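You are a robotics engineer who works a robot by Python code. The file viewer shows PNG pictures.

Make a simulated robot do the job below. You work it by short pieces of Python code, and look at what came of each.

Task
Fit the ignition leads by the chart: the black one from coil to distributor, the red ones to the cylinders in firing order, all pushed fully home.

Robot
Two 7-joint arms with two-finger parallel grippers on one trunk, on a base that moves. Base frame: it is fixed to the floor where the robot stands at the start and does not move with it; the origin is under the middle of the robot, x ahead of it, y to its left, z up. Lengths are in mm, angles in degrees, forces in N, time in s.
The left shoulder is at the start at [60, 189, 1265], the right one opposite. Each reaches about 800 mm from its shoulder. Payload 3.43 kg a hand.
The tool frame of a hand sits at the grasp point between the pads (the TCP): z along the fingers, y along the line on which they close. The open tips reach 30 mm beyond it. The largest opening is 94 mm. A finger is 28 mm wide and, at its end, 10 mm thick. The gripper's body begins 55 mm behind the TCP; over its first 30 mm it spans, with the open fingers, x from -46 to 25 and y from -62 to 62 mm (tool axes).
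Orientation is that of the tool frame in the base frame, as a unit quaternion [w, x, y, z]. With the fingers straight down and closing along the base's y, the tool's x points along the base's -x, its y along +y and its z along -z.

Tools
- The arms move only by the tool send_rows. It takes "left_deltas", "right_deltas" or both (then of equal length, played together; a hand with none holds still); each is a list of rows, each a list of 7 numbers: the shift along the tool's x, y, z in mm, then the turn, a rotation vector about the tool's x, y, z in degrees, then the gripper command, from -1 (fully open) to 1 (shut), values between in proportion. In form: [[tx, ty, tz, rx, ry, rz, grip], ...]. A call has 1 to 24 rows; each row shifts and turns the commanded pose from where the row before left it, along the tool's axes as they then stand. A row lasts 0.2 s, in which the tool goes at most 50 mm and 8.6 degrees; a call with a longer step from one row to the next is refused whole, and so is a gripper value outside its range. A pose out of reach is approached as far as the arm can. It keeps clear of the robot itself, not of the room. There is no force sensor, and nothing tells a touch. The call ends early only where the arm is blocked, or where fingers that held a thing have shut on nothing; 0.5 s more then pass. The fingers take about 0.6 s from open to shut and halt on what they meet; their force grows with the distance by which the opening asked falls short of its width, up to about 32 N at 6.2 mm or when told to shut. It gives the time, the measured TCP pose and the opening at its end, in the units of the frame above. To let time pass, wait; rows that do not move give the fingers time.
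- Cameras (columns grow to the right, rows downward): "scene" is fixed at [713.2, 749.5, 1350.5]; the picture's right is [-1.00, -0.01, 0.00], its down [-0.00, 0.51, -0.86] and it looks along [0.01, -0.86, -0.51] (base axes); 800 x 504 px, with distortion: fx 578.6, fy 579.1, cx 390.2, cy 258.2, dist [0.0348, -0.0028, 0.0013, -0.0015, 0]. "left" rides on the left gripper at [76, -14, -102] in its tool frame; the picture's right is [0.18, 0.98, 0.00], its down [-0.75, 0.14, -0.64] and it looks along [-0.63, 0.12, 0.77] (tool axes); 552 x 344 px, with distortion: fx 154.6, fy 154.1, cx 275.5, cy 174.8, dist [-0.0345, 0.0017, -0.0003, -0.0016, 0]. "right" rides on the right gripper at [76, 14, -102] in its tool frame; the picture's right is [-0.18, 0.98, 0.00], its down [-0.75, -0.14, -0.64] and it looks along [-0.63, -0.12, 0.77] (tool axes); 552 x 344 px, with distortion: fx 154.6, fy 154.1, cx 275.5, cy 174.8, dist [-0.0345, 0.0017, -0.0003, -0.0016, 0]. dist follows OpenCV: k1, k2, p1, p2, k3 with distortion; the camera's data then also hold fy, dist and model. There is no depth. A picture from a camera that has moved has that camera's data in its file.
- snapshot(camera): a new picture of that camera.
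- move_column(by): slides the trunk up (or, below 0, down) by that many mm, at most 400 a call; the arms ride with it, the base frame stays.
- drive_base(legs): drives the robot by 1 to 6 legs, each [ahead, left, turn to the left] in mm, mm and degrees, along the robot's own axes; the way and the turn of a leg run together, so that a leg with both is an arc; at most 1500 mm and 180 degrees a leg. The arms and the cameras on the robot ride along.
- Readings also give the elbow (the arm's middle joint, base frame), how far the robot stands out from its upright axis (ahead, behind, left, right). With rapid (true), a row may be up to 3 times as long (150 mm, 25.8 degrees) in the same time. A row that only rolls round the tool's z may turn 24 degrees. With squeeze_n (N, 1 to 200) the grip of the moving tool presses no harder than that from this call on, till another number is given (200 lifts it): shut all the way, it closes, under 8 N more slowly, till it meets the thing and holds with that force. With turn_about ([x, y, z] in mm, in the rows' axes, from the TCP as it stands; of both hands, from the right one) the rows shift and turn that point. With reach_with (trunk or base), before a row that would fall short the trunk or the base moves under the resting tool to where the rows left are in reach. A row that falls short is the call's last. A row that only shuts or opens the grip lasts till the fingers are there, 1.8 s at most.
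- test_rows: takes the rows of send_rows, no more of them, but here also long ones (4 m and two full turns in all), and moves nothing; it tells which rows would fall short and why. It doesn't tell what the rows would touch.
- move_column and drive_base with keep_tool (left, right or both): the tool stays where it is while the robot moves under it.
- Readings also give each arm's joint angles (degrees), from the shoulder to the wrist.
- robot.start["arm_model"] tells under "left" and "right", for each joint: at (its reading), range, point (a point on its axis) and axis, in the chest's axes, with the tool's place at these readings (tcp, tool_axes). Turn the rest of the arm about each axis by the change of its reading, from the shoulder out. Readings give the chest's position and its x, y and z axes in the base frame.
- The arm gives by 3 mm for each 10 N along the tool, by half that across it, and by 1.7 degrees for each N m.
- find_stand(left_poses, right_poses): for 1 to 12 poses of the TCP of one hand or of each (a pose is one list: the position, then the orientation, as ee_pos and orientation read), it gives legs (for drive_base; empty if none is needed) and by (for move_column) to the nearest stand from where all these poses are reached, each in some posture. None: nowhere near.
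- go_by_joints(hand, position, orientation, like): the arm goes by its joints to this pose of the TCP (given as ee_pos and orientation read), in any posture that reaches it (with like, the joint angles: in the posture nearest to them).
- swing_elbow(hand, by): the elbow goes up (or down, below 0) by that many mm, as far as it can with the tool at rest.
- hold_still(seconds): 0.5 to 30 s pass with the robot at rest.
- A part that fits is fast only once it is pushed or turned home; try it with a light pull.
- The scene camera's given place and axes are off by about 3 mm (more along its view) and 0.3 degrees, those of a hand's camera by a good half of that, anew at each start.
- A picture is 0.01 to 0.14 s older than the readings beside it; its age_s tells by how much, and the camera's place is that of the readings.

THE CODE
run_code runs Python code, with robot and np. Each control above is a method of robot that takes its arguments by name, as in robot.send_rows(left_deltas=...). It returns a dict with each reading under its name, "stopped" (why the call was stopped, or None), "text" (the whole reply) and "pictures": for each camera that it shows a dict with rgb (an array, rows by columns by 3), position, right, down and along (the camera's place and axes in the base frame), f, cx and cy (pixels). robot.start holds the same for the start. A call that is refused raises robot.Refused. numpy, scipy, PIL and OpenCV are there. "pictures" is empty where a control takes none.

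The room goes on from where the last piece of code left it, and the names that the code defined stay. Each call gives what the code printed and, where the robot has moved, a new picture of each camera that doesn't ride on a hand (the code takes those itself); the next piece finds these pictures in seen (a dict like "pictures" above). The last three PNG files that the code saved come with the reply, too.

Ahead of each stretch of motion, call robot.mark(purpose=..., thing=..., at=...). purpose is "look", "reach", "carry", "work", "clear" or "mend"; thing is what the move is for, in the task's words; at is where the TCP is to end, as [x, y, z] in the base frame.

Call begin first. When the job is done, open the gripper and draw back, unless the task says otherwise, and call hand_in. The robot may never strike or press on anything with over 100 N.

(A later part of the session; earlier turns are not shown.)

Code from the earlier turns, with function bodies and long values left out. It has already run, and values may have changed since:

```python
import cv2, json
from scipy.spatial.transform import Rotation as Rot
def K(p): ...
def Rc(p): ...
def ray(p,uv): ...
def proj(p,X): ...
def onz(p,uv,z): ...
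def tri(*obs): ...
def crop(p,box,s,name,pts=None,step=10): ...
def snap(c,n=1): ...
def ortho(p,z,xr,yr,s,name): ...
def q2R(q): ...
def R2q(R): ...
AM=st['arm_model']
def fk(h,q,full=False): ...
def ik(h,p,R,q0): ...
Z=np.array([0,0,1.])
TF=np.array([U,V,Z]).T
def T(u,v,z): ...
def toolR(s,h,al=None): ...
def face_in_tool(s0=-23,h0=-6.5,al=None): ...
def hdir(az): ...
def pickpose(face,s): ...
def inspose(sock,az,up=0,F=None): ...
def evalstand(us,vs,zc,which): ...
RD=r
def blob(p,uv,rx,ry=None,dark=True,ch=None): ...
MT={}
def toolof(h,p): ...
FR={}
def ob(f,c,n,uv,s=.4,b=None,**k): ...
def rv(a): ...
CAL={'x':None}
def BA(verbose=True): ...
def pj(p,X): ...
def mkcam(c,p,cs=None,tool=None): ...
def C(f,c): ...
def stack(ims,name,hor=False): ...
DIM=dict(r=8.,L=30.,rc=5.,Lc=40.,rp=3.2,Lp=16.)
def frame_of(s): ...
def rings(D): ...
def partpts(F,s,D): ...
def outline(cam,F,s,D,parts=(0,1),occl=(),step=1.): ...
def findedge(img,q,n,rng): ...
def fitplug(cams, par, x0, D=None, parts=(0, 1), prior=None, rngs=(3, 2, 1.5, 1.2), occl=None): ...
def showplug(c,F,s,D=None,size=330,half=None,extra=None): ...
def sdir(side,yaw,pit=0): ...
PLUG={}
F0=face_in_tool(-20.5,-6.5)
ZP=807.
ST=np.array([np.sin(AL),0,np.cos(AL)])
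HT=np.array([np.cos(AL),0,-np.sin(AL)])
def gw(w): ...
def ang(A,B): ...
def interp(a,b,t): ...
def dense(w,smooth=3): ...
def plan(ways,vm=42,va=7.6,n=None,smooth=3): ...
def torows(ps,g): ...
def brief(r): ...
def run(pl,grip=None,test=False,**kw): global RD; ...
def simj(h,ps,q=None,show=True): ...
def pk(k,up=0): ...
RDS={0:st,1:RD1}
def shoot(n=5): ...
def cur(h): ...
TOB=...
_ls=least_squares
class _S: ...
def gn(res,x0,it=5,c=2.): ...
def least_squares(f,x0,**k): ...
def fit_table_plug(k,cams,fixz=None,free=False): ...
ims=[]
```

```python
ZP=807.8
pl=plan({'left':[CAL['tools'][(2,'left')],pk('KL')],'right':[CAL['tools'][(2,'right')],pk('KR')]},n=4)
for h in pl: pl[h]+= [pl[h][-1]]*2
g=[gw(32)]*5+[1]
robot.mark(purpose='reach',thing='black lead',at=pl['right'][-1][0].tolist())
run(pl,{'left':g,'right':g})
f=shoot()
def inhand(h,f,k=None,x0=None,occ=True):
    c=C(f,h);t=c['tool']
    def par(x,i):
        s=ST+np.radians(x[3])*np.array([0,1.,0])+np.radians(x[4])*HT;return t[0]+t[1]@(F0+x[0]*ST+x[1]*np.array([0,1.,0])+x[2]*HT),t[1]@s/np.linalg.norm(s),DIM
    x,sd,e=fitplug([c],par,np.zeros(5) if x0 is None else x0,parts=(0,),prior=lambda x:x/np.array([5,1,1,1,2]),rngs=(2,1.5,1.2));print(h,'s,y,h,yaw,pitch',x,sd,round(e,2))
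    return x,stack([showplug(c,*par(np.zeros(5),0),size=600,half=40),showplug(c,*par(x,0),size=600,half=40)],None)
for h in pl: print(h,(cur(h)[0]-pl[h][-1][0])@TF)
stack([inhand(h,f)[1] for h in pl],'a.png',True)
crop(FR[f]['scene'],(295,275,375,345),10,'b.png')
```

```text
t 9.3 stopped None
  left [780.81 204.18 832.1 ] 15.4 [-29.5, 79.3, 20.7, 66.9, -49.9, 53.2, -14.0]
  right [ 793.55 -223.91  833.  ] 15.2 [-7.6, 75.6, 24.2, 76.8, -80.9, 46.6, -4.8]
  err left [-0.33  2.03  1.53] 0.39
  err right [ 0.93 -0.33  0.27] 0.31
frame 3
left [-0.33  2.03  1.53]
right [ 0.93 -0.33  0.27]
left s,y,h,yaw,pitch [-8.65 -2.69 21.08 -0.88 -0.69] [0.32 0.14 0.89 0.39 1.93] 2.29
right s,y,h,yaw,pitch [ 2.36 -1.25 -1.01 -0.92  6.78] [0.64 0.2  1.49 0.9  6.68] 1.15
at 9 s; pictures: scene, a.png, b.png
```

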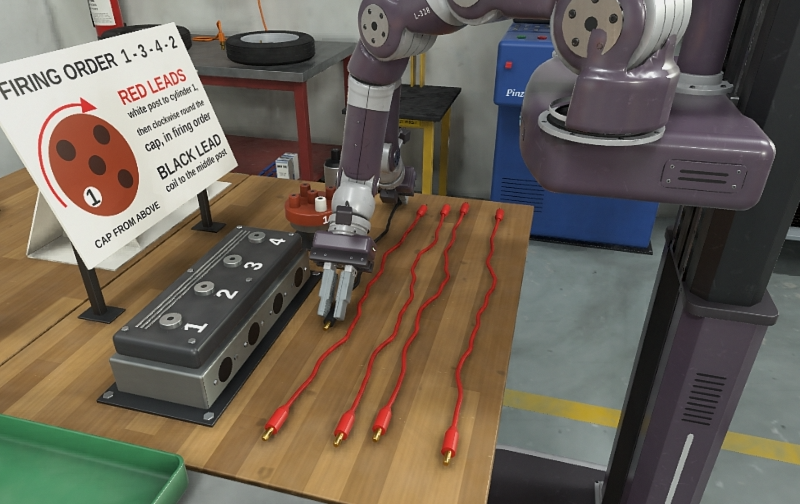

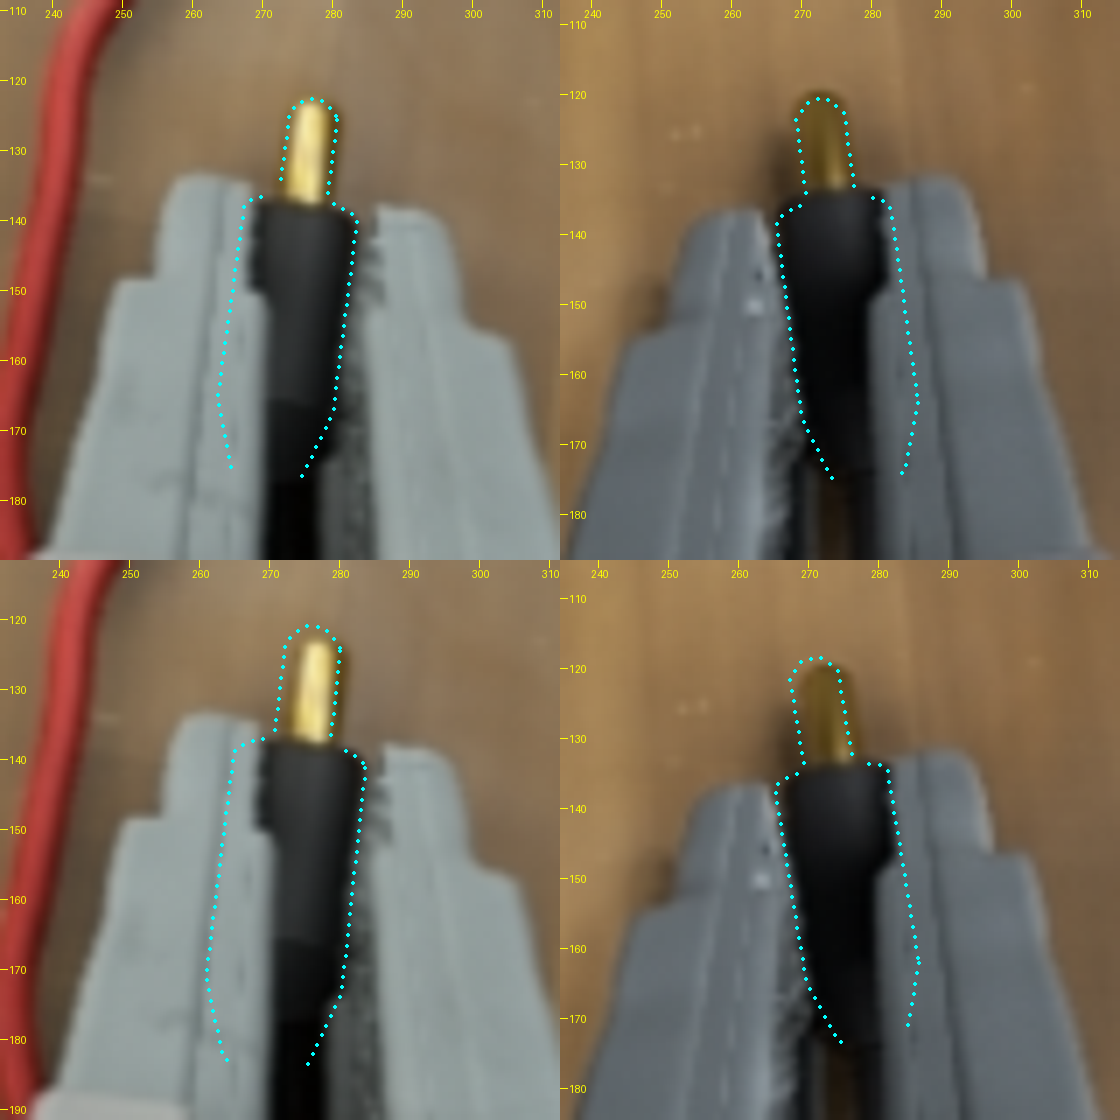

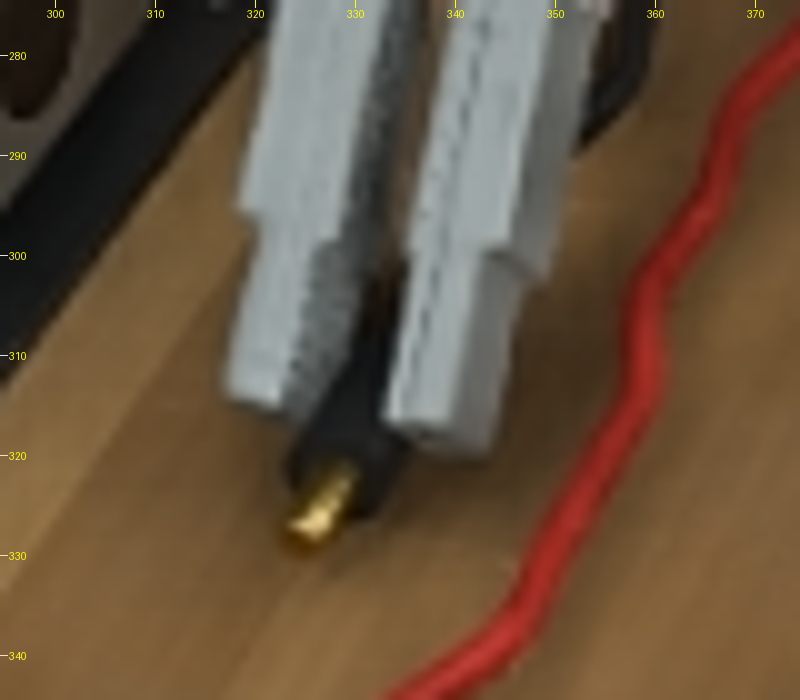

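```python
def chest(): return np.array(RD['chest position']),np.array(RD['chest axes'])
def ikn(h,pose,qs):
    c,A=chest();rg=np.array(AM[h]['range']);q0=np.clip(qs,rg[:,0]+.01,rg[:,1]-.01)
    def f(q): a,B=fk(h,q);return np.r_[a-A@(pose[0]-c),200*cv2.Rodrigues(B@(A@pose[1]).T)[0].ravel(),.03*(q-q0)]
    s=_ls(f,q0,bounds=(rg[:,0],rg[:,1]));return s.x,np.linalg.norm(s.fun[:6])
def ramp(t,a,b): x=np.clip((t-a)/(b-a),0,1);return .5*x+.5*x*x*(3-2*x)
def jpath(h,start,vias,end,wseed,r5=(.15,.9),r6=(.03,.85),r7=(.1,.9),M=40):
    from scipy.interpolate import PchipInterpolator
    c,A=chest();q0,_=ikn(h,start,np.array(RD[h+'_joint angles']));q1,e=ikn(h,end,np.r_[q0[:4],wseed]);print(h,q0.round(),q1.round(),round(e,2))
    ts=[0]+[v[0] for v in vias]+[1];Pp=PchipInterpolator(ts,np.array([start[0]+start[1]@F0]+[v[1] for v in vias]+[end[0]+end[1]@F0])@TF)
    out=[start];q=q0.copy()
    for t in np.linspace(0,1,M+1)[1:-1]:
        w=q0[4:]+(q1[4:]-q0[4:])*np.array([ramp(t,*r5),ramp(t,*r6),ramp(t,*r7)]);qr=q0[:4]+(q1[:4]-q0[:4])*t;tg=A@(TF@Pp(t)-c)
        def f(x): a,B=fk(h,np.r_[x,w]);return np.r_[a+B@F0-tg,.05*(x-qr)]
        q=np.r_[_ls(f,q[:4]).x,w];a,B=fk(h,q);out.append((A.T@a+c,Rot.from_matrix(A.T@B).as_matrix()))
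    return out+[end]
def sync(ways,vm=42,va=7.6):
    n=len(next(iter(ways.values())))
    c=np.r_[0,np.cumsum([max(max(np.linalg.norm(w[i+1][0]-w[i][0])/vm,ang(w[i][1],w[i+1][1])/va,1e-6) for w in ways.values()) for i in range(n-1)])]
    N=int(np.ceil(c[-1]+1));sp=np.ones(N);sp[0]=sp[-1]=.5;ts=np.r_[0,np.cumsum(sp)]/sp.sum()*c[-1];out={h:[] for h in ways}
    for t in ts:
        i=min(max(np.searchsorted(c,t)-1,0),n-2)
        for h,w in ways.items(): out[h].append(interp(w[i],w[i+1],(t-c[i])/(c[i+1]-c[i])))
    return out
def report(pl):
    for i in range(len(next(iter(pl.values())))):
        s=''
        for h in pl:
            p,R=pl[h][i];s+=f"{h[0]} face{((p+R@F0)@TF).round()} pin{((R@ST)@TF).round(1)} cam{((p+R@MT[h][0])@TF).round()} | "
        if len(pl)==2:
            b=[pl[h][i][0]+pl[h][i][1]@(F0-38*ST) for h in pl];w=[pl[h][i][0]-205*pl[h][i][1][:,2] for h in pl];s+=f'back {np.linalg.norm(b[0]-b[1]):.0f} wr {np.linalg.norm(w[0]-w[1]):.0f}'
        print(s)
X=CAL['X']
ways={'left':jpath('left',cur('left'),[(.2,T(783,190,880)),(.55,T(825,70,975)),(.85,T(900,-20,975))],inspose(X['m'],25,40),[-10,-27,0]),
'right':jpath('right',cur('right'),[(.2,T(795,-250,880)),(.55,T(830,-235,985)),(.85,T(915,-215,995))],inspose(X['coil'],-15,40),[-40,-33,10])}
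pl=sync(ways);report(pl);run(pl,test=True)
for h in pl: simj(h,pl[h])
```

```text
left [-29.  79.  21.  67. -50.  53. -14.] [-34.  51.  22.  92.  12. -29.  -4.] 0.02
right [ -8.  76.  24.  76. -81.  47.  -5.] [ 22.  45.  23. 101. -45. -36.  11.] 0.01
l face[780. 237. 809.] pin[-0.  1. -0.] cam[768. 183. 960.] | r face[ 794. -257.  808.] pin[ 0. -1.  0.] cam[ 779. -203.  958.] | back 418 wr 135
l face[780. 228. 827.] pin[-0.  1. -0.] cam[767. 176. 978.] | r face[ 794. -255.  826.] pin[ 0. -1. -0.] cam[ 779. -204.  976.] | back 407 wr 129
l face[781. 208. 858.] pin[ 0.   1.  -0.1] cam[ 765.  172. 1013.] | r face[ 794. -252.  857.] pin[-0.  -1.  -0.1] cam[ 778. -217. 1012.] | back 385 wr 144
l face[783. 192. 877.] pin[-0.   1.  -0.2] cam[ 763.  172. 1035.] | r face[ 795. -250.  877.] pin[-0.1 -1.  -0.2] cam[ 773. -229. 1034.] | back 369 wr 165
l face[785. 179. 893.] pin[-0.1  0.9 -0.3] cam[ 759.  174. 1051.] | r face[ 796. -249.  894.] pin[-0.1 -0.9 -0.3] cam[ 767. -239. 1050.] | back 356 wr 189
l face[788. 165. 908.] pin[-0.1  0.9 -0.4] cam[ 756.  174. 1065.] | r face[ 798. -247.  910.] pin[-0.2 -0.9 -0.4] cam[ 760. -248. 1065.] | back 343 wr 213
l face[792. 151. 923.] pin[-0.1  0.8 -0.5] cam[ 752.  173. 1076.] | r face[ 801. -245.  925.] pin[-0.2 -0.8 -0.5] cam[ 754. -255. 1077.] | back 332 wr 237
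l face[796. 137. 937.] pin[-0.2  0.8 -0.6] cam[ 748.  170. 1085.] | r face[ 805. -244.  939.] pin[-0.3 -0.8 -0.6] cam[ 747. -261. 1087.] | back 321 wr 259
l face[801. 123. 949.] pin[-0.2  0.7 -0.7] cam[ 744.  166. 1092.] | r face[ 809. -242.  953.] pin[-0.3 -0.7 -0.6] cam[ 740. -266. 1095.] | back 310 wr 281
l face[807. 108. 960.] pin[-0.2  0.6 -0.7] cam[ 740.  160. 1095.] | r face[ 814. -240.  965.] pin[-0.3 -0.6 -0.7] cam[ 734. -269. 1100.] | back 300 wr 300
l face[813.  94. 968.] pin[-0.2  0.6 -0.8] cam[ 736.  153. 1096.] | r face[ 820. -239.  975.] pin[-0.3 -0.6 -0.8] cam[ 728. -271. 1102.] | back 290 wr 317
l face[820.  80. 974.] pin[-0.2  0.5 -0.9] cam[ 733.  143. 1093.] | r face[ 826. -237.  982.] pin[-0.3 -0.5 -0.8] cam[ 724. -271. 1100.] | back 280 wr 330
l face[828.  65. 975.] pin[-0.2  0.4 -0.9] cam[ 731.  131. 1085.] | r face[ 833. -234.  986.] pin[-0.3 -0.4 -0.9] cam[ 721. -270. 1094.] | back 270 wr 340
l face[839.  49. 975.] pin[-0.2  0.3 -0.9] cam[ 733.  115. 1075.] | r face[ 844. -231.  988.] pin[-0.2 -0.3 -0.9] cam[ 723. -266. 1086.] | back 257 wr 344
l face[854.  30. 975.] pin[-0.1  0.2 -1. ] cam[ 738.   95. 1063.] | r face[ 861. -227.  991.] pin[-0.2 -0.2 -1. ] cam[ 731. -261. 1077.] | back 241 wr 341
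l face[873.   9. 975.] pin[-0.1  0.1 -1. ] cam[ 746.   72. 1050.] | r face[ 882. -222.  993.] pin[-0.1 -0.1 -1. ] cam[ 744. -254. 1066.] | back 222 wr 332
l face[892. -12. 975.] pin[-0.   0.1 -1. ] cam[ 756.   47. 1036.] | r face[ 905. -217.  995.] pin[-0.  -0.1 -1. ] cam[ 760. -246. 1054.] | back 203 wr 318
l face[907. -29. 963.] pin[ 0. -0. -1.] cam[ 765.   23. 1016.] | r face[ 925. -213.  983.] pin[ 0. -0. -1.] cam[ 776. -238. 1035.] | back 186 wr 298
l face[911. -32. 944.] pin[ 0.  0. -1.] cam[769.  20. 998.] | r face[ 929. -212.  963.] pin[-0. -0. -1.] cam[ 781. -238. 1017.] | back 183 wr 295
18 every row is in reach
left [780. 196. 852.] [-30.  75.  22.  70. -50.  52. -14.] 0.0
left [780. 178. 886.] [-31.  65.  23.  79. -50.  46. -14.] 0.0
left [782. 166. 908.] [-30.  58.  24.  84. -48.  41. -14.] 0.0
left [784. 156. 926.] [-29.  53.  24.  87. -45.  36. -13.] 0.0
left [787. 145. 944.] [-28.  49.  24.  91. -41.  32. -13.] 0.0
left [790. 135. 960.] [-27.  44.  24.  94. -38.  27. -13.] 0.0
left [794. 124. 975.] [-26.  41.  24.  97. -34.  22. -12.] 0.0
left [798. 114. 988.] [-26.  38.  24.  99. -30.  18. -12.] 0.0
left [ 803.  103. 1000.] [-25.  36.  24. 101. -26.  13. -12.] 0.0
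left [ 808.   92. 1008.] [-25.  34.  23. 104. -22.   8. -11.] 0.0
left [ 813.   80. 1013.] [-25.  35.  21. 106. -18.   2. -10.] 0.1
left [ 818.   68. 1014.] [-25.  35.  22. 106. -16.  -3.  -7.] 0.0
left [ 827.   54. 1013.] [-26.  35.  23. 105. -11.  -9.  -7.] 0.0
left [ 840.   37. 1012.] [-28.  36.  24. 103.  -5. -14.  -7.] 0.0
left [ 856.   18. 1011.] [-30.  39.  25. 101.   1. -20.  -6.] 0.0
left [ 872.   -1. 1008.] [-32.  42.  25.  98.   7. -26.  -5.] 0.0
left [885. -18. 995.] [-34.  47.  25.  93.  12. -29.  -5.] 0.0
left [888. -22. 976.] [-34.  50.  25.  90.  12. -29.  -5.] 0.0
right [ 793. -223.  851.] [ -7.  72.  24.  80. -81.  46.  -5.] 0.0
right [ 794. -223.  885.] [ -5.  62.  25.  88. -80.  40.  -5.] 0.0
right [ 795. -224.  908.] [ -2.  56.  25.  92. -79.  34.  -5.] 0.0
right [ 797. -225.  927.] [  1.  51.  25.  96. -77.  29.  -4.] 0.0
right [ 798. -226.  945.] [  3.  47.  24.  99. -75.  25.  -3.] 0.0
right [ 801. -228.  961.] [  6.  43.  24. 102. -73.  20.  -3.] 0.0
right [ 803. -229.  977.] [  8.  40.  23. 104. -71.  15.  -2.] 0.0
right [ 806. -230.  992.] [ 11.  37.  22. 107. -69.  10.  -1.] 0.0
right [ 810. -231. 1004.] [ 13.  35.  21. 109. -66.   6.  -0.] 0.0
right [ 813. -232. 1014.] [ 16.  33.  20. 111. -65.   0.   1.] 0.0
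right [ 817. -232. 1021.] [ 18.  32.  20. 112. -63.  -5.   3.] 0.0
right [ 822. -232. 1025.] [ 20.  32.  21. 113. -61. -10.   5.] 0.0
right [ 831. -231. 1027.] [ 22.  32.  22. 112. -58. -15.   6.] 0.0
right [ 845. -229. 1028.] [ 23.  33.  23. 111. -55. -21.   7.] 0.0
right [ 863. -226. 1028.] [ 23.  34.  24. 109. -52. -27.   9.] 0.0
right [ 883. -223. 1028.] [ 23.  37.  25. 106. -49. -33.  10.] 0.0
right [ 901. -219. 1015.] [ 22.  41.  25. 103. -45. -36.  11.] 0.0
right [ 906. -219.  995.] [ 22.  44.  25.  99. -45. -36.  11.] 0.0
at 9 s; pictures: scene
```

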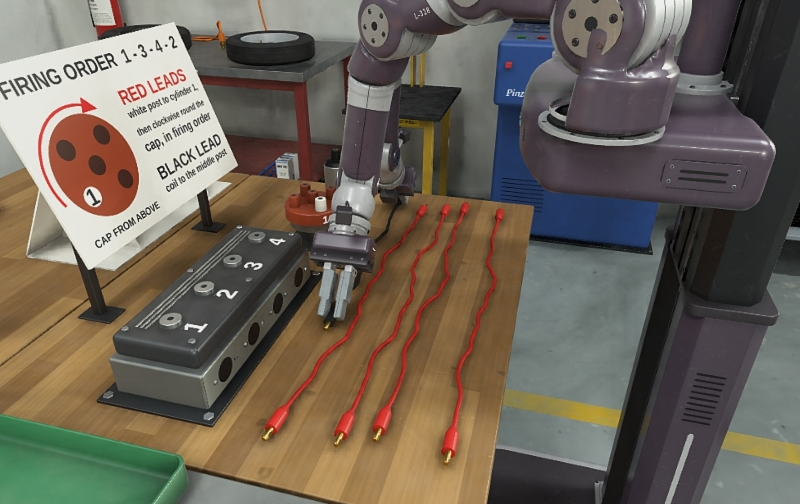

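```python
ways={'left':jpath('left',cur('left'),[(.1,T(781,232,845)),(.25,T(785,180,900)),(.6,T(825,25,980)),(.85,T(898,-28,978))],inspose(X['m'],25,36),[-10,-27,0]),
'right':jpath('right',cur('right'),[(.1,T(794,-254,845)),(.25,T(796,-248,900)),(.6,T(830,-228,992)),(.85,T(915,-214,996))],inspose(X['coil'],-15,36),[-40,-33,10])}
pl=sync(ways)
robot.mark(purpose='carry',thing='black lead',at=pl['right'][-1][0].tolist())
run(pl)
f=shoot()
for h in pl: print(h,(cur(h)[0]-pl[h][-1][0])@TF)
def vis(c): return [x for x in CAL['X'].values() if (x-c['position'])@c['along']>.35*np.linalg.norm(x-c['position'])]
def hands(f):
    for h,n in(('left','a.png'),('right','b.png')): crop(FR[f][h],(0,0,552,230),3,n,pj(C(f,h),vis(C(f,h))),step=20)
hands(f)
crop(FR[f]['scene'],(260,90,420,260),7,'c.png')
```

```text
left [-29.  79.  21.  67. -50.  53. -14.] [-34.  52.  22.  91.  12. -30.  -4.] 0.02
right [ -8.  76.  24.  76. -81.  47.  -5.] [ 22.  46.  23. 100. -45. -36.  10.] 0.01
t 13.4 stopped None
  left [890.49 -23.78 970.5 ] 15.4 [-34.1, 46.2, 33.1, 83.5, 14.6, -27.4, -6.6]
  right [ 906.12 -216.86  991.  ] 15.1 [21.6, 48.3, 17.0, 105.3, -43.5, -37.0, 9.4]
  err left [ 0.76 -3.32 -1.93] 0.5
  err right [-0.03  0.73 -0.77] 0.17
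frame 4
left [ 2.03 -3.17 -2.16]
right [ 0.08  0.66 -0.9 ]
at 14 s; pictures: scene, a.png, b.png, c.png
```

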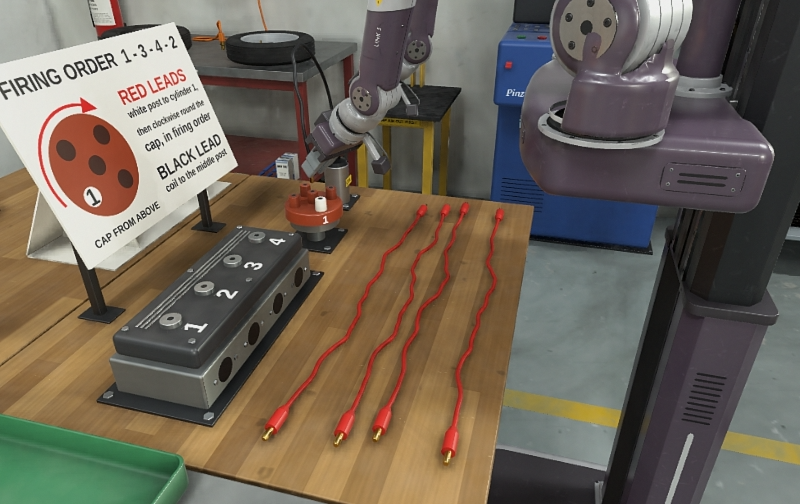

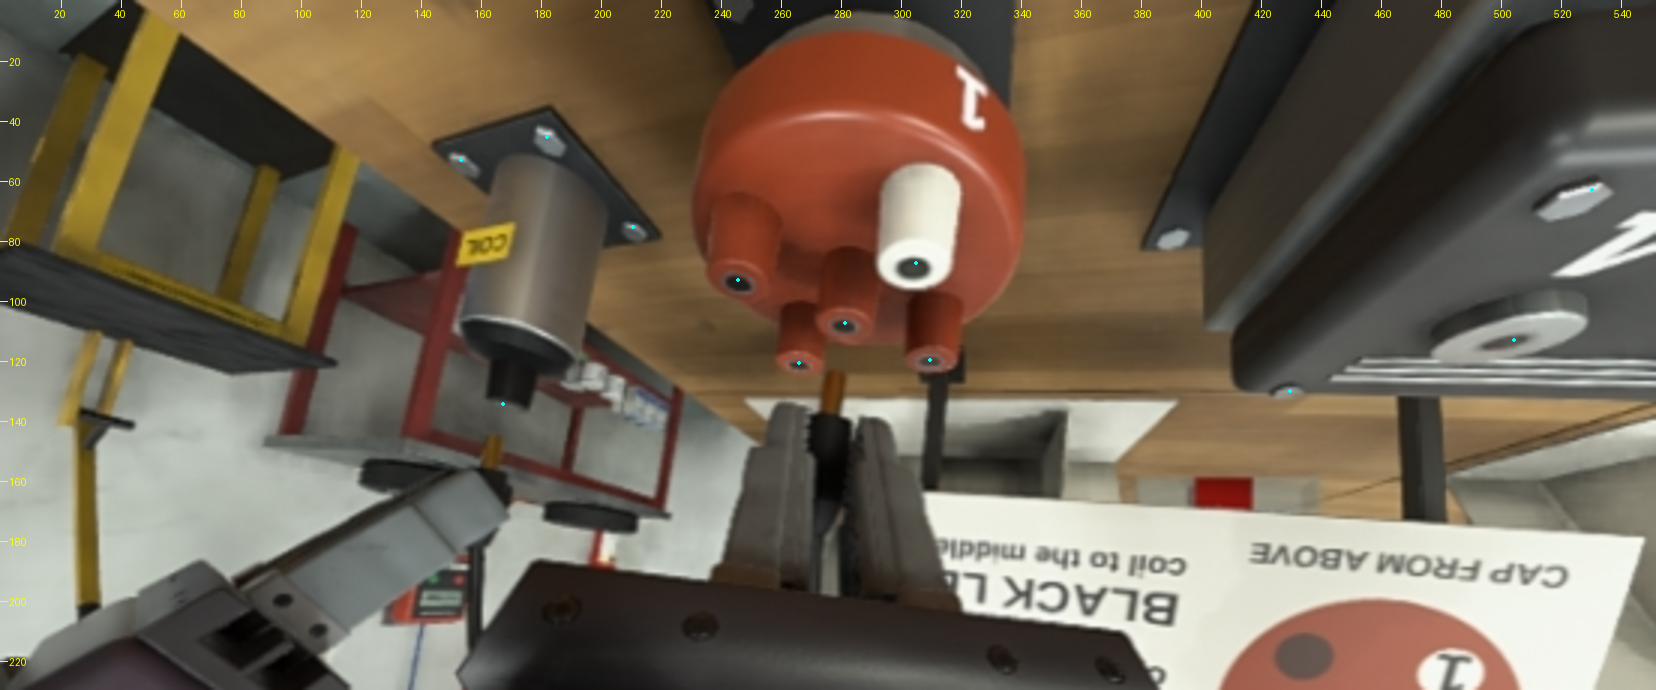

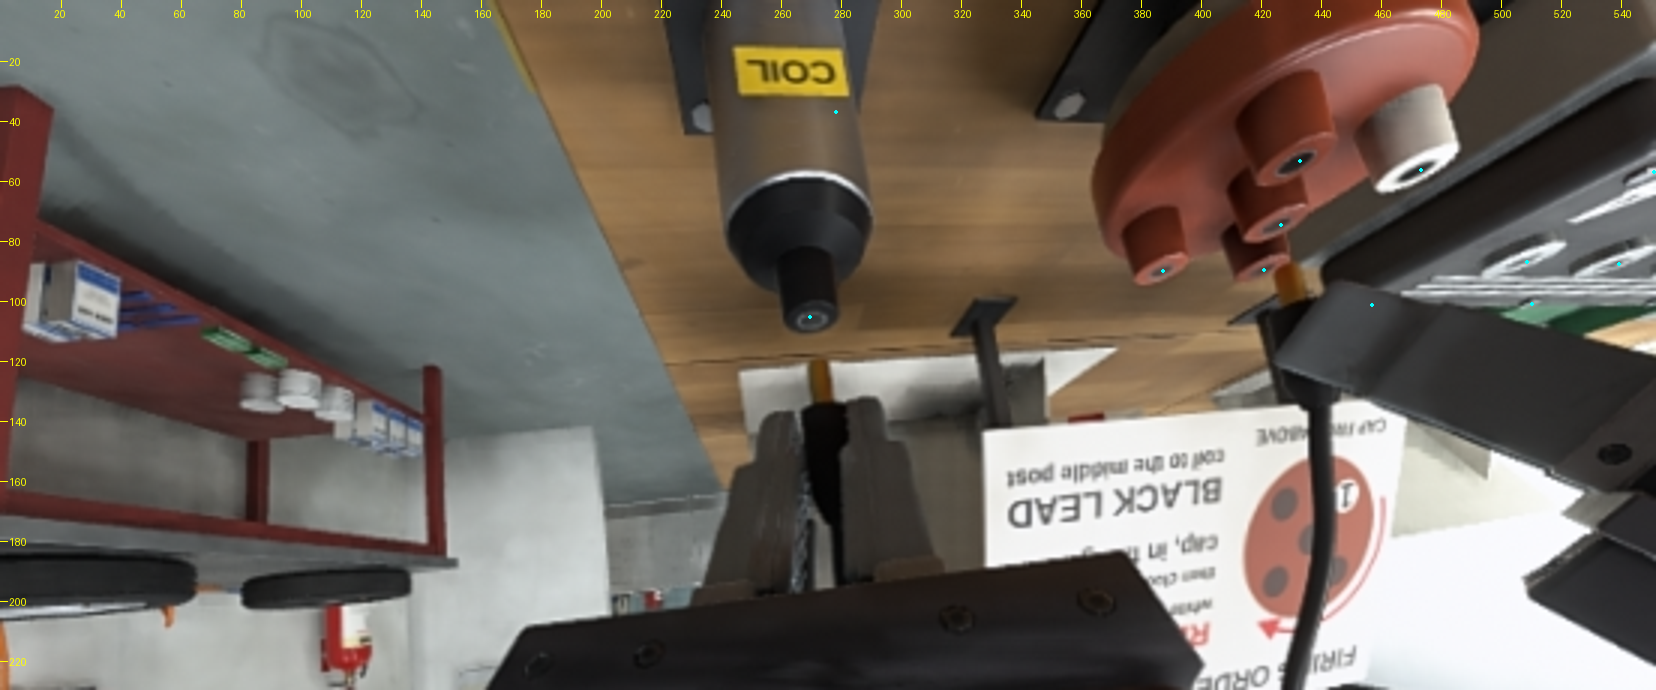

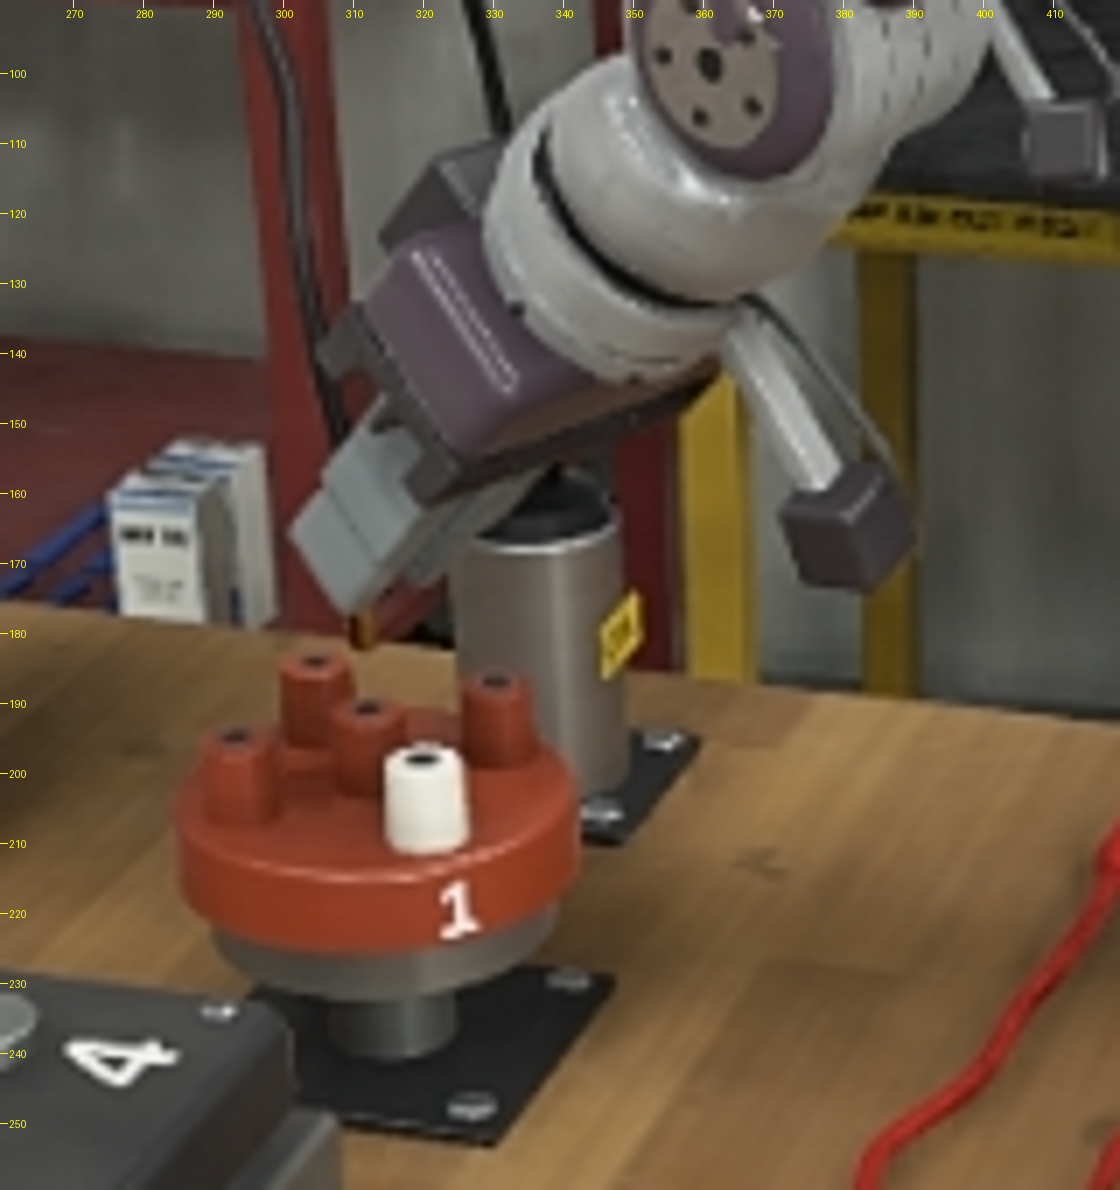

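```python
def bright(p,g=.6): return 255*(p['rgb']/255.)**g
stack([crop(bright(FR[4]['left']),(230,75,325,150),9,None),crop(bright(FR[4]['left']),(140,115,190,185),10,None)],'a.png',True)
stack([crop(bright(FR[4]['right']),(370,40,490,145),8,None),crop(bright(FR[4]['right']),(250,90,295,150),11,None)],'b.png',True)
stack([crop(FR[4]['left'],(415,50,545,140),6,None),crop(FR[4]['right'],(485,65,552,110),9,None),],'c.png',True)
```

```text
at 14 s; pictures: a.png, b.png, c.png
```

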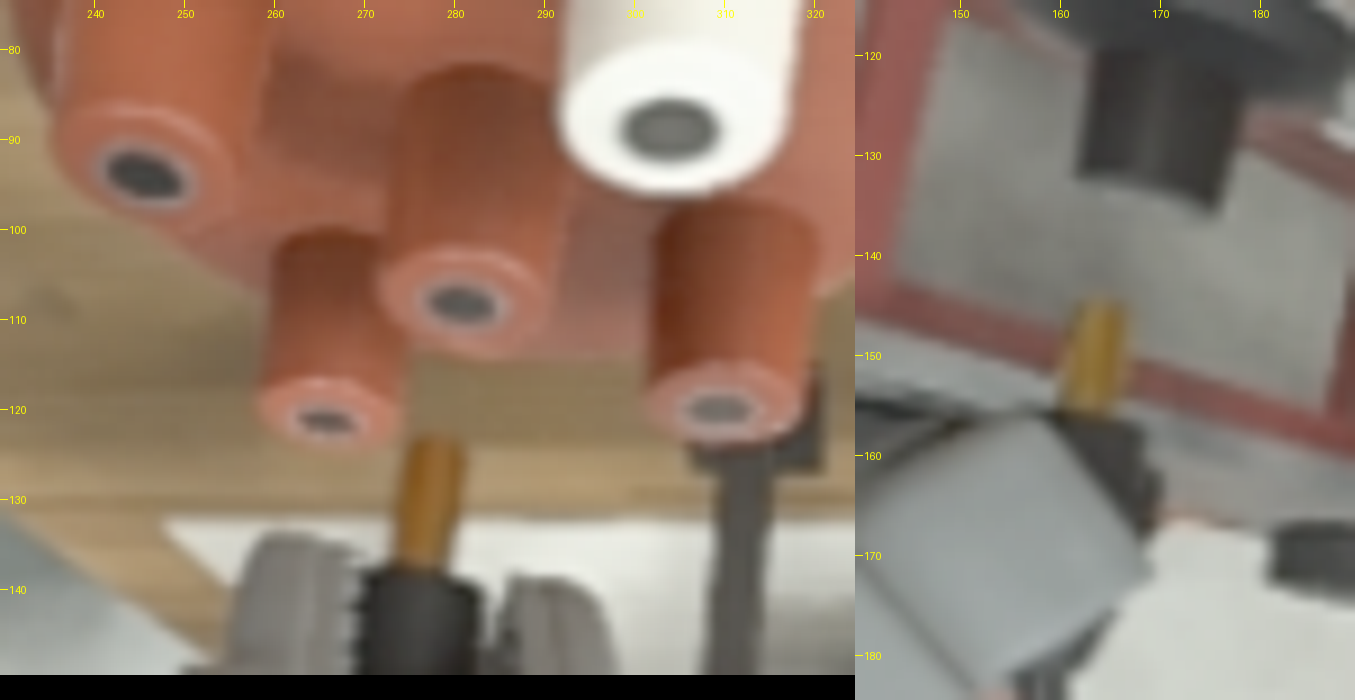

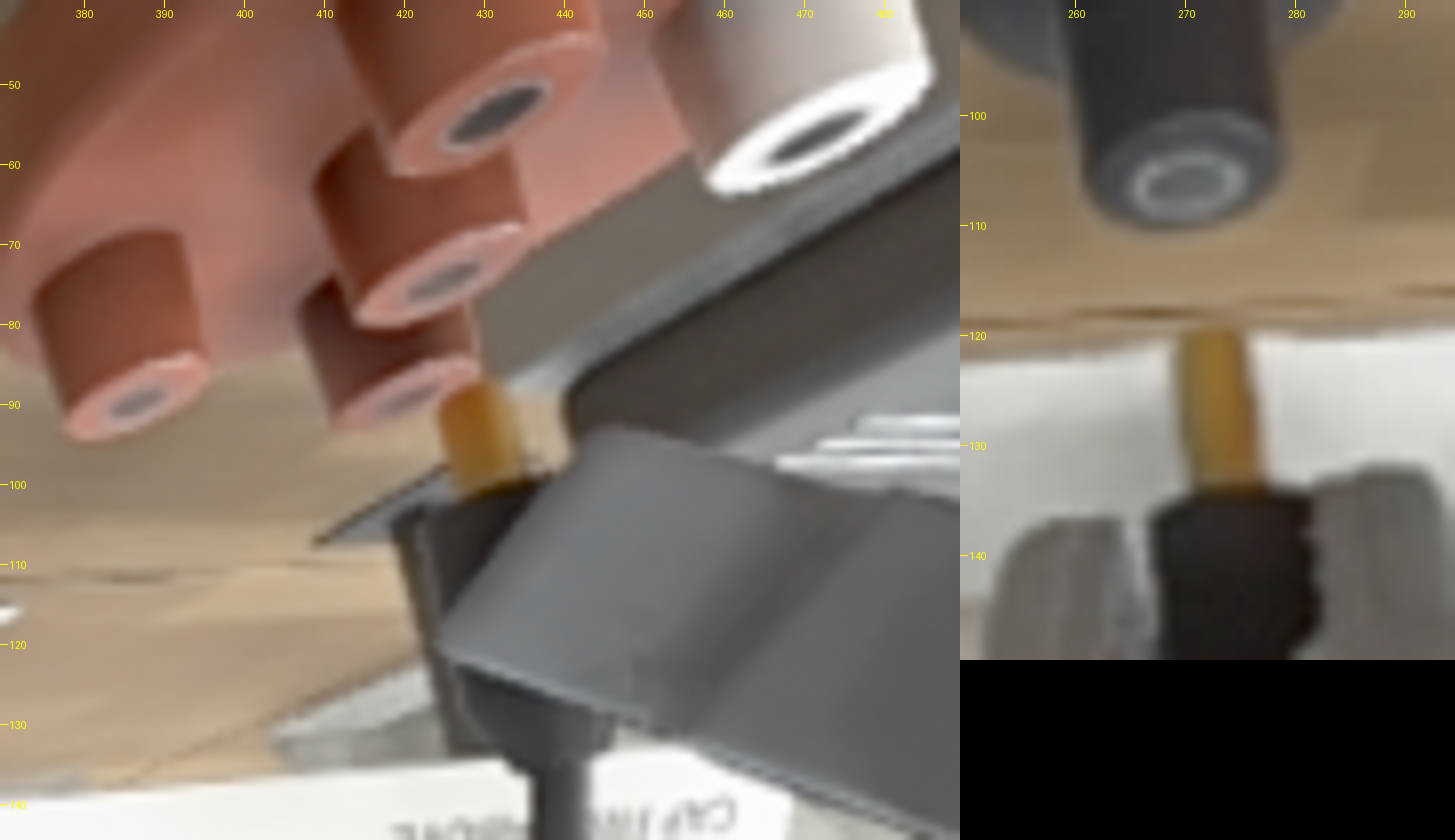

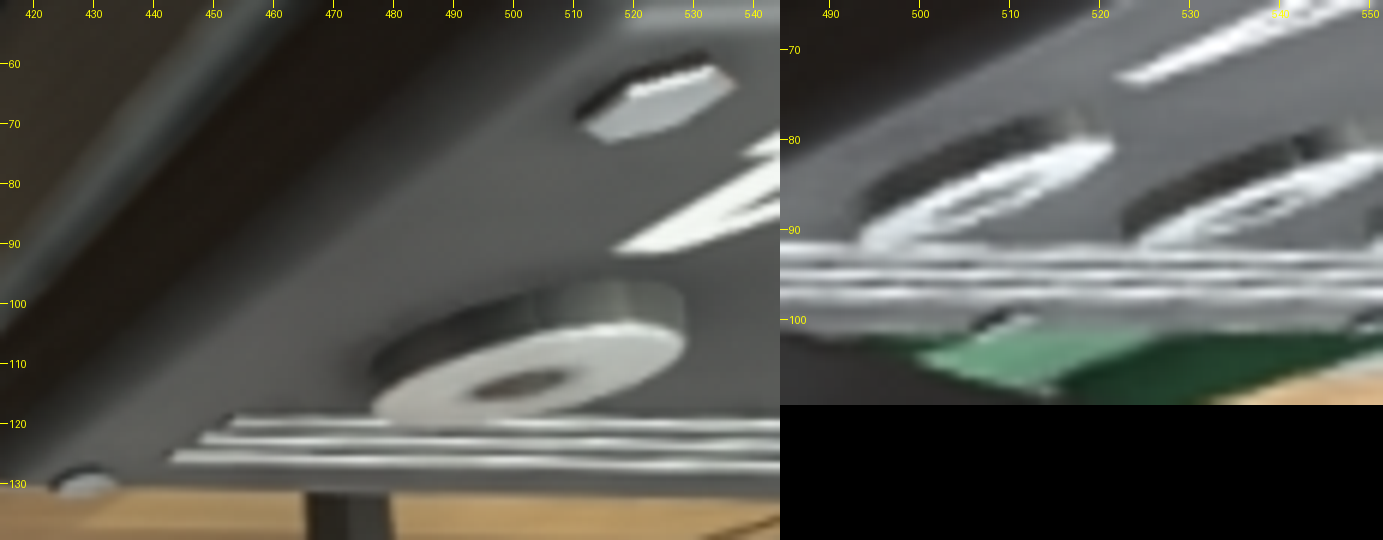

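```python
for k,u in {'c':(245.5,93.9),'w':(303.9,88.9),'m':(280.7,108.3),'b':(265.7,121.3),'a':(309.1,120),'c4':(501.6,113.6)}.items(): ob(4,'left',k,u,.2 if k!='c4' else .4)
ob(4,'left','coil',(168.1,134),.6);ob(4,'left','cb2',(182.5,46.5),.7);ob(4,'left','cb3',(210.7,76.3),.7)
for k,u in {'c':(431.6,53.7),'w':(471.5,56.5),'m':(425,74.5),'b':(386.8,89.8),'a':(419.9,89.2),'coil':(270.3,106.1),'c4':(506.9,86.8),'c3':(538,87.3)}.items(): ob(4,'right',k,u,.25 if len(k)!=2 else .5)
BA()
def pinfit(h,f,tips,axis=(),show=True,hs=2.,ps=3.):
    # tips: {cam:uv} of the pin's end; axis: [(cam,uv)] other points on the plug's axis
    t=C(f,h)['tool'];cams={c:C(f,c) for c in set(tips)|{a[0] for a in axis}};Y=np.array([0,1.,0])
    def loc(x):
        s=ST+np.radians(x[3])*Y+np.radians(x[4])*HT;s/=np.linalg.norm(s);return F0-21*ST+x[1]*Y+x[2]*HT+(21+x[0])*s,s
    def W(x): F,s=loc(x);return t[0]+t[1]@F,t[1]@s
    def res(x):
        F,s=W(x);o=[(pj(cams[c],F+16.7*s)-uv)/.3 for c,uv in tips.items()]
        for c,uv in axis:
            a,b=pj(cams[c],np.array([F,F-30*s]));d=(b-a)/np.linalg.norm(b-a);e=np.array(uv)-a;o.append([(d[0]*e[1]-d[1]*e[0])/.4])
        return np.concatenate(o+[x/np.array([4,.7,hs,1,ps])])
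    s_=_ls(res,np.zeros(5));F,s=W(s_.x);print(h,'s,y,h,yaw,pitch',s_.x,'res',s_.fun,'\n   tip',(F+17*s)@TF,'face',F@TF,'dir',np.degrees(s@TF)[:2])
    HELD[h]=loc(s_.x)
    return stack([showplug(c,F,s,size=420) for c in cams.values()],None,True)
HELD={}
stack([pinfit('left',4,{'left':(278,123.6),'right':(428.2,88.6),'scene':(311.6,181.4)},[('left',(276.1,137.8)),('right',(431.6,101)),('right',(439,135.3))]),
pinfit('right',4,{'right':(272.3,119.8),'left':(164.2,144.9)},[('right',(273.9,134)),('left',(162.7,156))])],'a.png')
```

```text
cost 35.72623095189467 173
{'scene': array([ 3.9 ,  0.75, -0.13,  0.25, -0.26,  0.28]), 'left': array([ 0.06, -0.96, -0.35,  0.13,  0.07,  0.12]), 'right': array([ 0.65,  0.53,  0.92, -0.12, -0.14,  0.1 ])}
sd [1.23 1.06 1.16 0.06 0.07 0.07 0.31 0.33 0.39 0.09 0.07 0.08 0.35 0.37 0.45 0.11 0.08 0.08]
{(0, 'left'): array([ 0.14, -0.08,  0.06,  0.01,  0.04,  0.02]), (1, 'left'): array([ 0.02,  0.4 ,  0.52,  0.04, -0.05,  0.05]), (1, 'right'): array([ 0.43, -0.2 ,  0.61, -0.06,  0.02, -0.01]), (2, 'left'): array([-0.08, -1.2 , -0.98,  0.03,  0.02, -0.1 ]), (2, 'right'): array([ 0.16,  0.57, -0.23,  0.  , -0.04, -0.01]), (4, 'left'): array([-0.32,  0.51, -0.28, -0.01,  0.02, -0.03]), (4, 'right'): array([-0.21, -0.26,  0.21,  0.07, -0.03,  0.01])}
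a [938.22  -5.84 903.36] [0.48 0.41 0.46]
b [937.84 -59.08 903.68] [0.49 0.42 0.47]
c [884.26 -58.92 903.61] [0.42 0.41 0.44]
c1 [931.42 397.63 902.82] [0.61 0.58 0.61]
c2 [931.37 317.8  902.68] [0.54 0.48 0.53]
c3 [931.2  237.82 902.91] [0.5  0.44 0.52]
c4 [931.34 157.91 902.69] [0.47 0.47 0.49]
coil [ 929.68 -211.9   923.8 ] [0.72 0.53 0.54]
corner [ 502.51 -307.01  797.9 ] [0.86 1.   0.95]
m [911.08 -32.29 903.55] [0.45 0.4  0.44]
w [884.51  -5.23 903.55] [0.42 0.39 0.43]
left s,y,h,yaw,pitch [-0.55  0.22  0.24  0.11  1.69] res [-0.52  1.6   0.48 -0.65 -0.19  2.29 -0.32 -0.63  0.23 -0.14  0.31  0.12  0.11  0.56] 
   tip [911.12 -33.34 920.64] face [911.54 -33.7  937.63] dir [-1.39  1.22]
right s,y,h,yaw,pitch [ 1.73 -0.06 -0.29  0.16  2.41] res [-0.35  0.32  0.37 -0.29  0.6  -0.63  0.43 -0.09 -0.14  0.16  0.8 ] 
   tip [ 927.94 -212.18  939.75] face [ 928.63 -212.08  956.74] dir [-2.31 -0.31]
at 14 s; pictures: a.png
```

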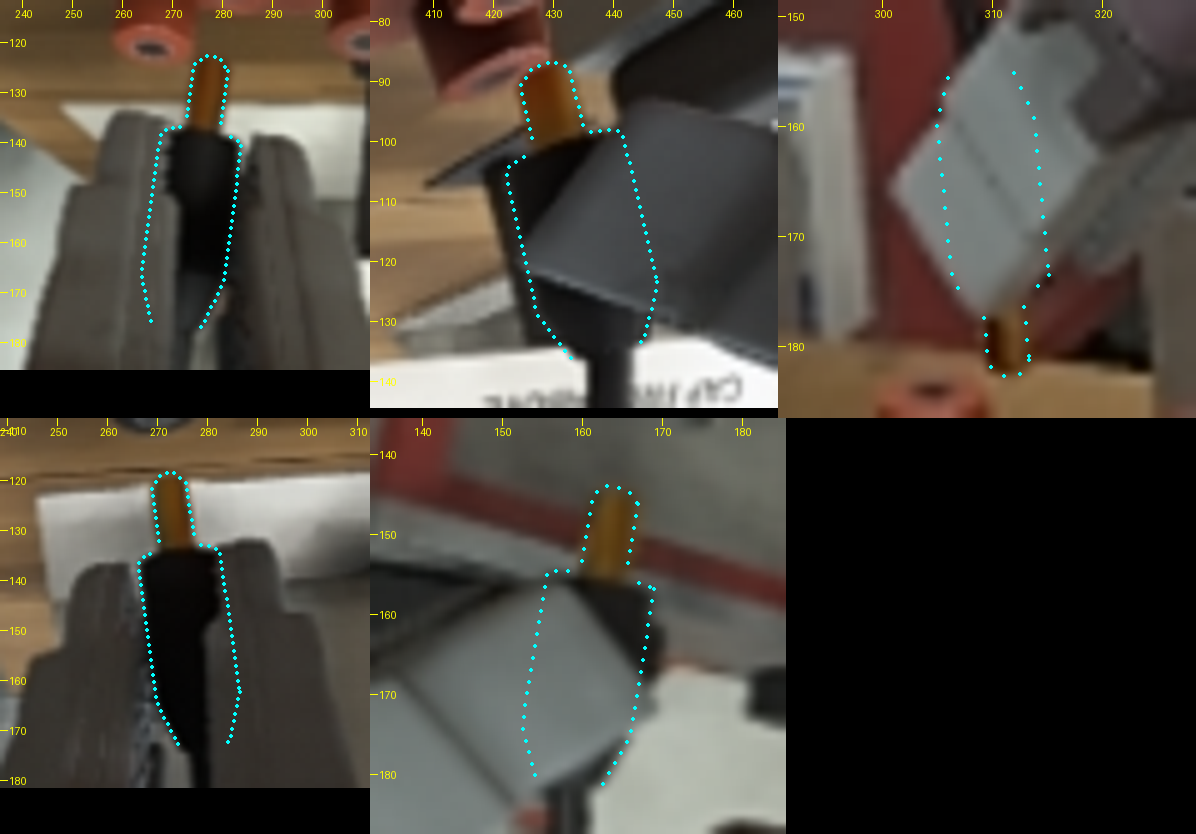

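```python
def target(h,t,sock,up,k=.7):
    F,s=HELD[h];sw=t[1]@s;R=Rot.from_rotvec(np.cross(sw,-Z)*k).as_matrix()@t[1]
    return sock+Z*(up-17)-R@(F+17*s),R
X=CAL['X']
TG={'left':X['m'],'right':X['coil']}
pl=plan({h:[C(4,h)['tool'],target(h,C(4,h)['tool'],TG[h],20)] for h in TG},n=3)
robot.mark(purpose='carry',thing='black lead',at=pl['right'][-1][0].tolist())
run(pl)
f=shoot()
def look(f,hs,cams=('left','right','scene'),name='a.png',dots=True):
    rows=[]
    for h in hs:
        t=C(f,h)['tool'];F=t[0]+t[1]@HELD[h][0];s=t[1]@HELD[h][1];print(h,'tip-sock',(F+17*s-TG[h])@TF,'face-sock',(F-TG[h])@TF);ims=[]
        for c in cams:
            cc=C(f,c);m=pj(cc,(TG[h]+F)/2+3*Z);hw=24 if c!='scene' else 16;pts=pj(cc,np.array([TG[h],F+16.7*s,F]));print('   ',c,pts.round(1).tolist())
            m=np.clip(m,0,800)
            ims.append(crop(bright(cc,.7),(int(m[0])-hw,int(m[1])-hw,int(m[0])+hw,int(m[1])+hw),480//(2*hw),None,pts if dots else None,step=5))
        rows.append(stack(ims,None,True))
    stack(rows,name)
look(f,TG)
```

```text
t 15.8 stopped None
  left [888.78 -21.35 955.2 ] 15.4 [-33.9, 48.4, 34.0, 82.0, 12.9, -29.5, -4.8]
  right [ 906.   -218.66  978.1 ] 15.1 [22.0, 50.6, 18.4, 103.5, -41.8, -40.1, 6.6]
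  err left [-0.91 -0.79  1.11] 0.35
  err right [1.36 1.28 0.72] 0.08
frame 5
left tip-sock [-1.19 -0.67  3.97] face-sock [-0.97 -0.82 20.96]
    left [[279.3, 120.7], [277.8, 124.1], [275.7, 139.8]]
    right [[430.1, 82.1], [431.7, 85.0], [435.0, 99.3]]
    scene [[312.0, 190.7], [312.6, 188.6], [311.9, 180.4]]
right tip-sock [1.34 1.28 3.71] face-sock [ 1.55  1.32 20.71]
    left [[166.9, 141.9], [167.8, 144.8], [165.7, 155.6]]
    right [[270.6, 115.6], [272.2, 119.9], [274.4, 135.9]]
    scene [[335.3, 148.9], [334.4, 147.2], [333.9, 139.7]]
at 16 s; pictures: scene, a.png
```

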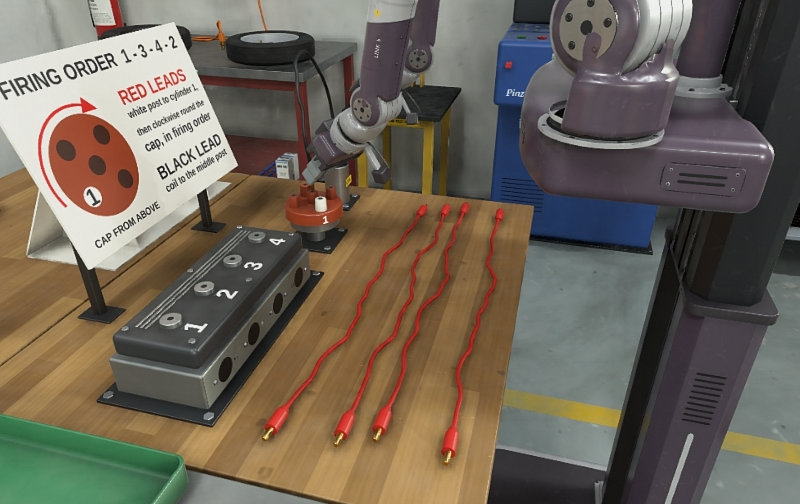

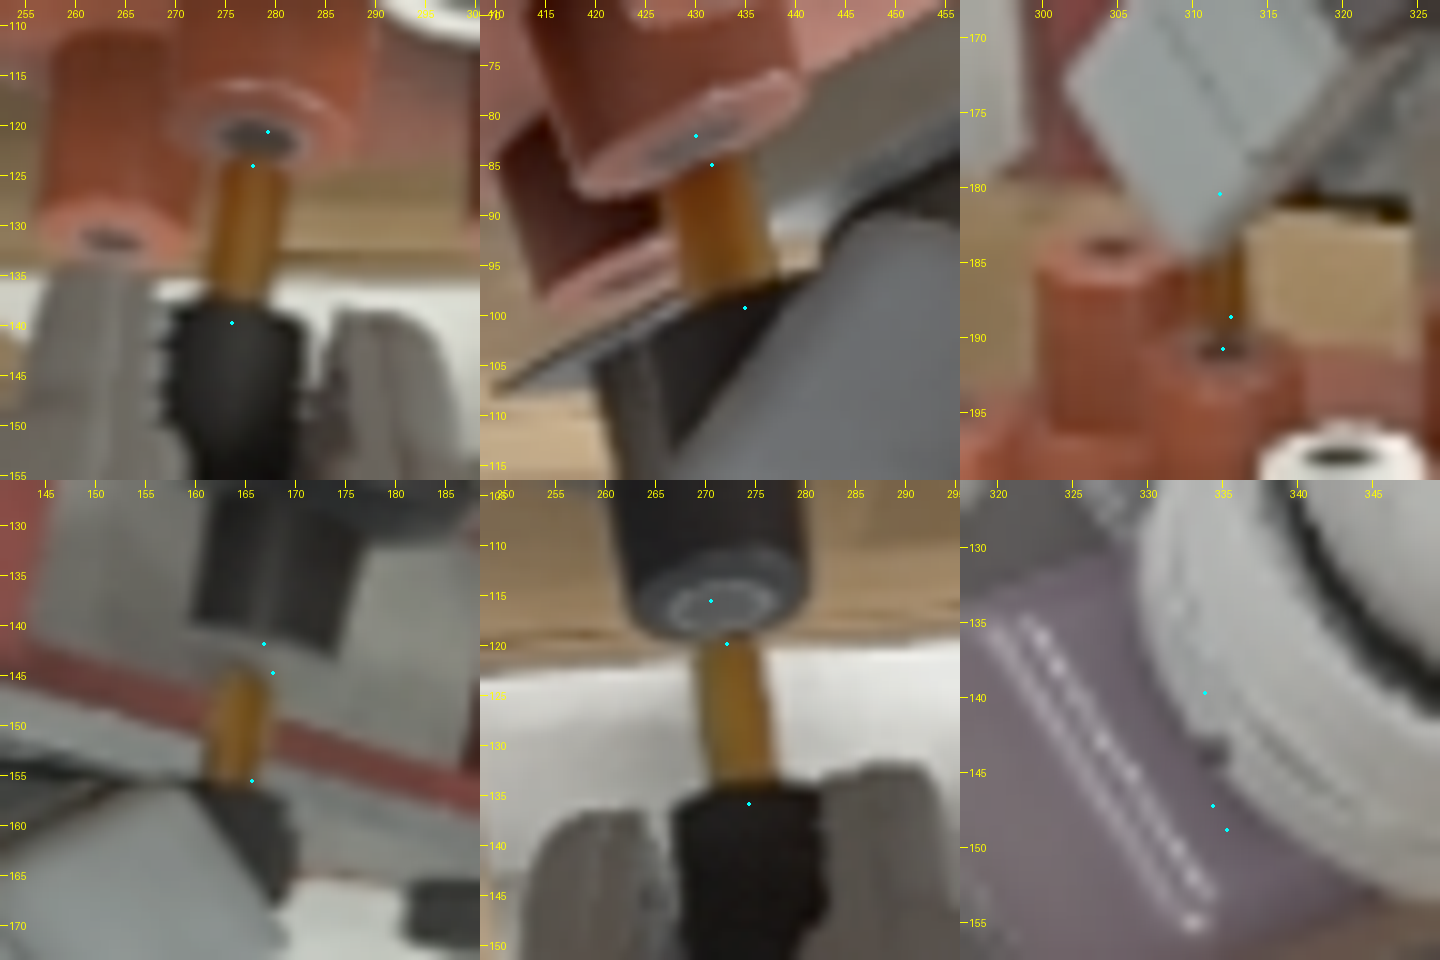

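```python
def rel(f,h,obs):
    def res(d): return np.concatenate([(pj(C(f,c),TG[h]+d)-pj(C(f,c),TG[h]))-(np.array(t)-np.array(o)) for c,(o,t) in obs.items()])
    s=_ls(res,np.zeros(3));print(h,'tip-hole',s.x@TF,s.fun);return s.x
DL=rel(5,'left',{'left':((278.1,121.4),(277.7,123.9)),'right':((430,82.4),(431.1,85)),'scene':((312,190.9),(312.2,188.9))})
DR=rel(5,'right',{'left':((166.4,141.6),(165.3,144.5)),'right':((271.7,116),(272.3,119.8))})
```

```text
left tip-hole [-0.47 -0.03  3.29] [-0.15  0.31  0.05 -0.13 -0.1   0.43]
right tip-hole [-0.78 -0.04  4.51] [-0.02 -0.18  0.02  0.12]
at 16 s; pictures: none, as the robot has not moved
```

```python
def presspath(t,D,over=4.):
    p,R=t;hh=R@HT;hh[2]=0;a=p-np.array([D[0],D[1],0]);d=D[2]
    return [(p,R),(a-Z*max(d-2.5,0),R),(a-Z*(d+1),R),(a-Z*(d+6),R),(a-Z*(d+12),R),(a-Z*(d+17.3),R),(a-Z*(d+17.3+over)-hh*over*.25,R)]
pl={'left':presspath(cur('left'),DL),'right':presspath(cur('right'),DR)}
robot.mark(purpose='work',thing='black lead',at=pl['right'][-1][0].tolist())
run(pl)
f=shoot();look(f,TG)
```

```text
t 17.7 stopped None
  left [888.03 -22.38 938.2 ] 15.4 [-33.8, 52.2, 34.4, 79.0, 12.2, -31.9, -4.1]
  right [ 906.16 -218.51  960.2 ] 15.1 [22.1, 54.4, 19.2, 100.2, -40.6, -42.0, 5.0]
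  err left [-1.42  1.33  6.37] 1.28
  err right [-2.89 -1.65  6.56] 1.25
frame 6
left tip-sock [ -0.26  -0.17 -13.71] face-sock [-0.37 -0.14  3.29]
    left [[276.4, 136.8], [277.8, 124.1], [275.7, 139.8]]
    right [[435.2, 97.9], [432.6, 86.3], [436.1, 100.6]]
    scene [[312.0, 190.7], [312.7, 197.2], [312.1, 189.2]]
right tip-sock [  1.28  -0.   -15.  ] face-sock [1.12 0.01 2.  ]
    left [[163.9, 151.7], [166.6, 142.4], [164.4, 153.2]]
    right [[274.3, 133.5], [272.2, 119.9], [274.4, 135.9]]
    scene [[335.3, 148.9], [335.1, 155.3], [334.7, 147.9]]
at 18 s; pictures: scene, a.png
```

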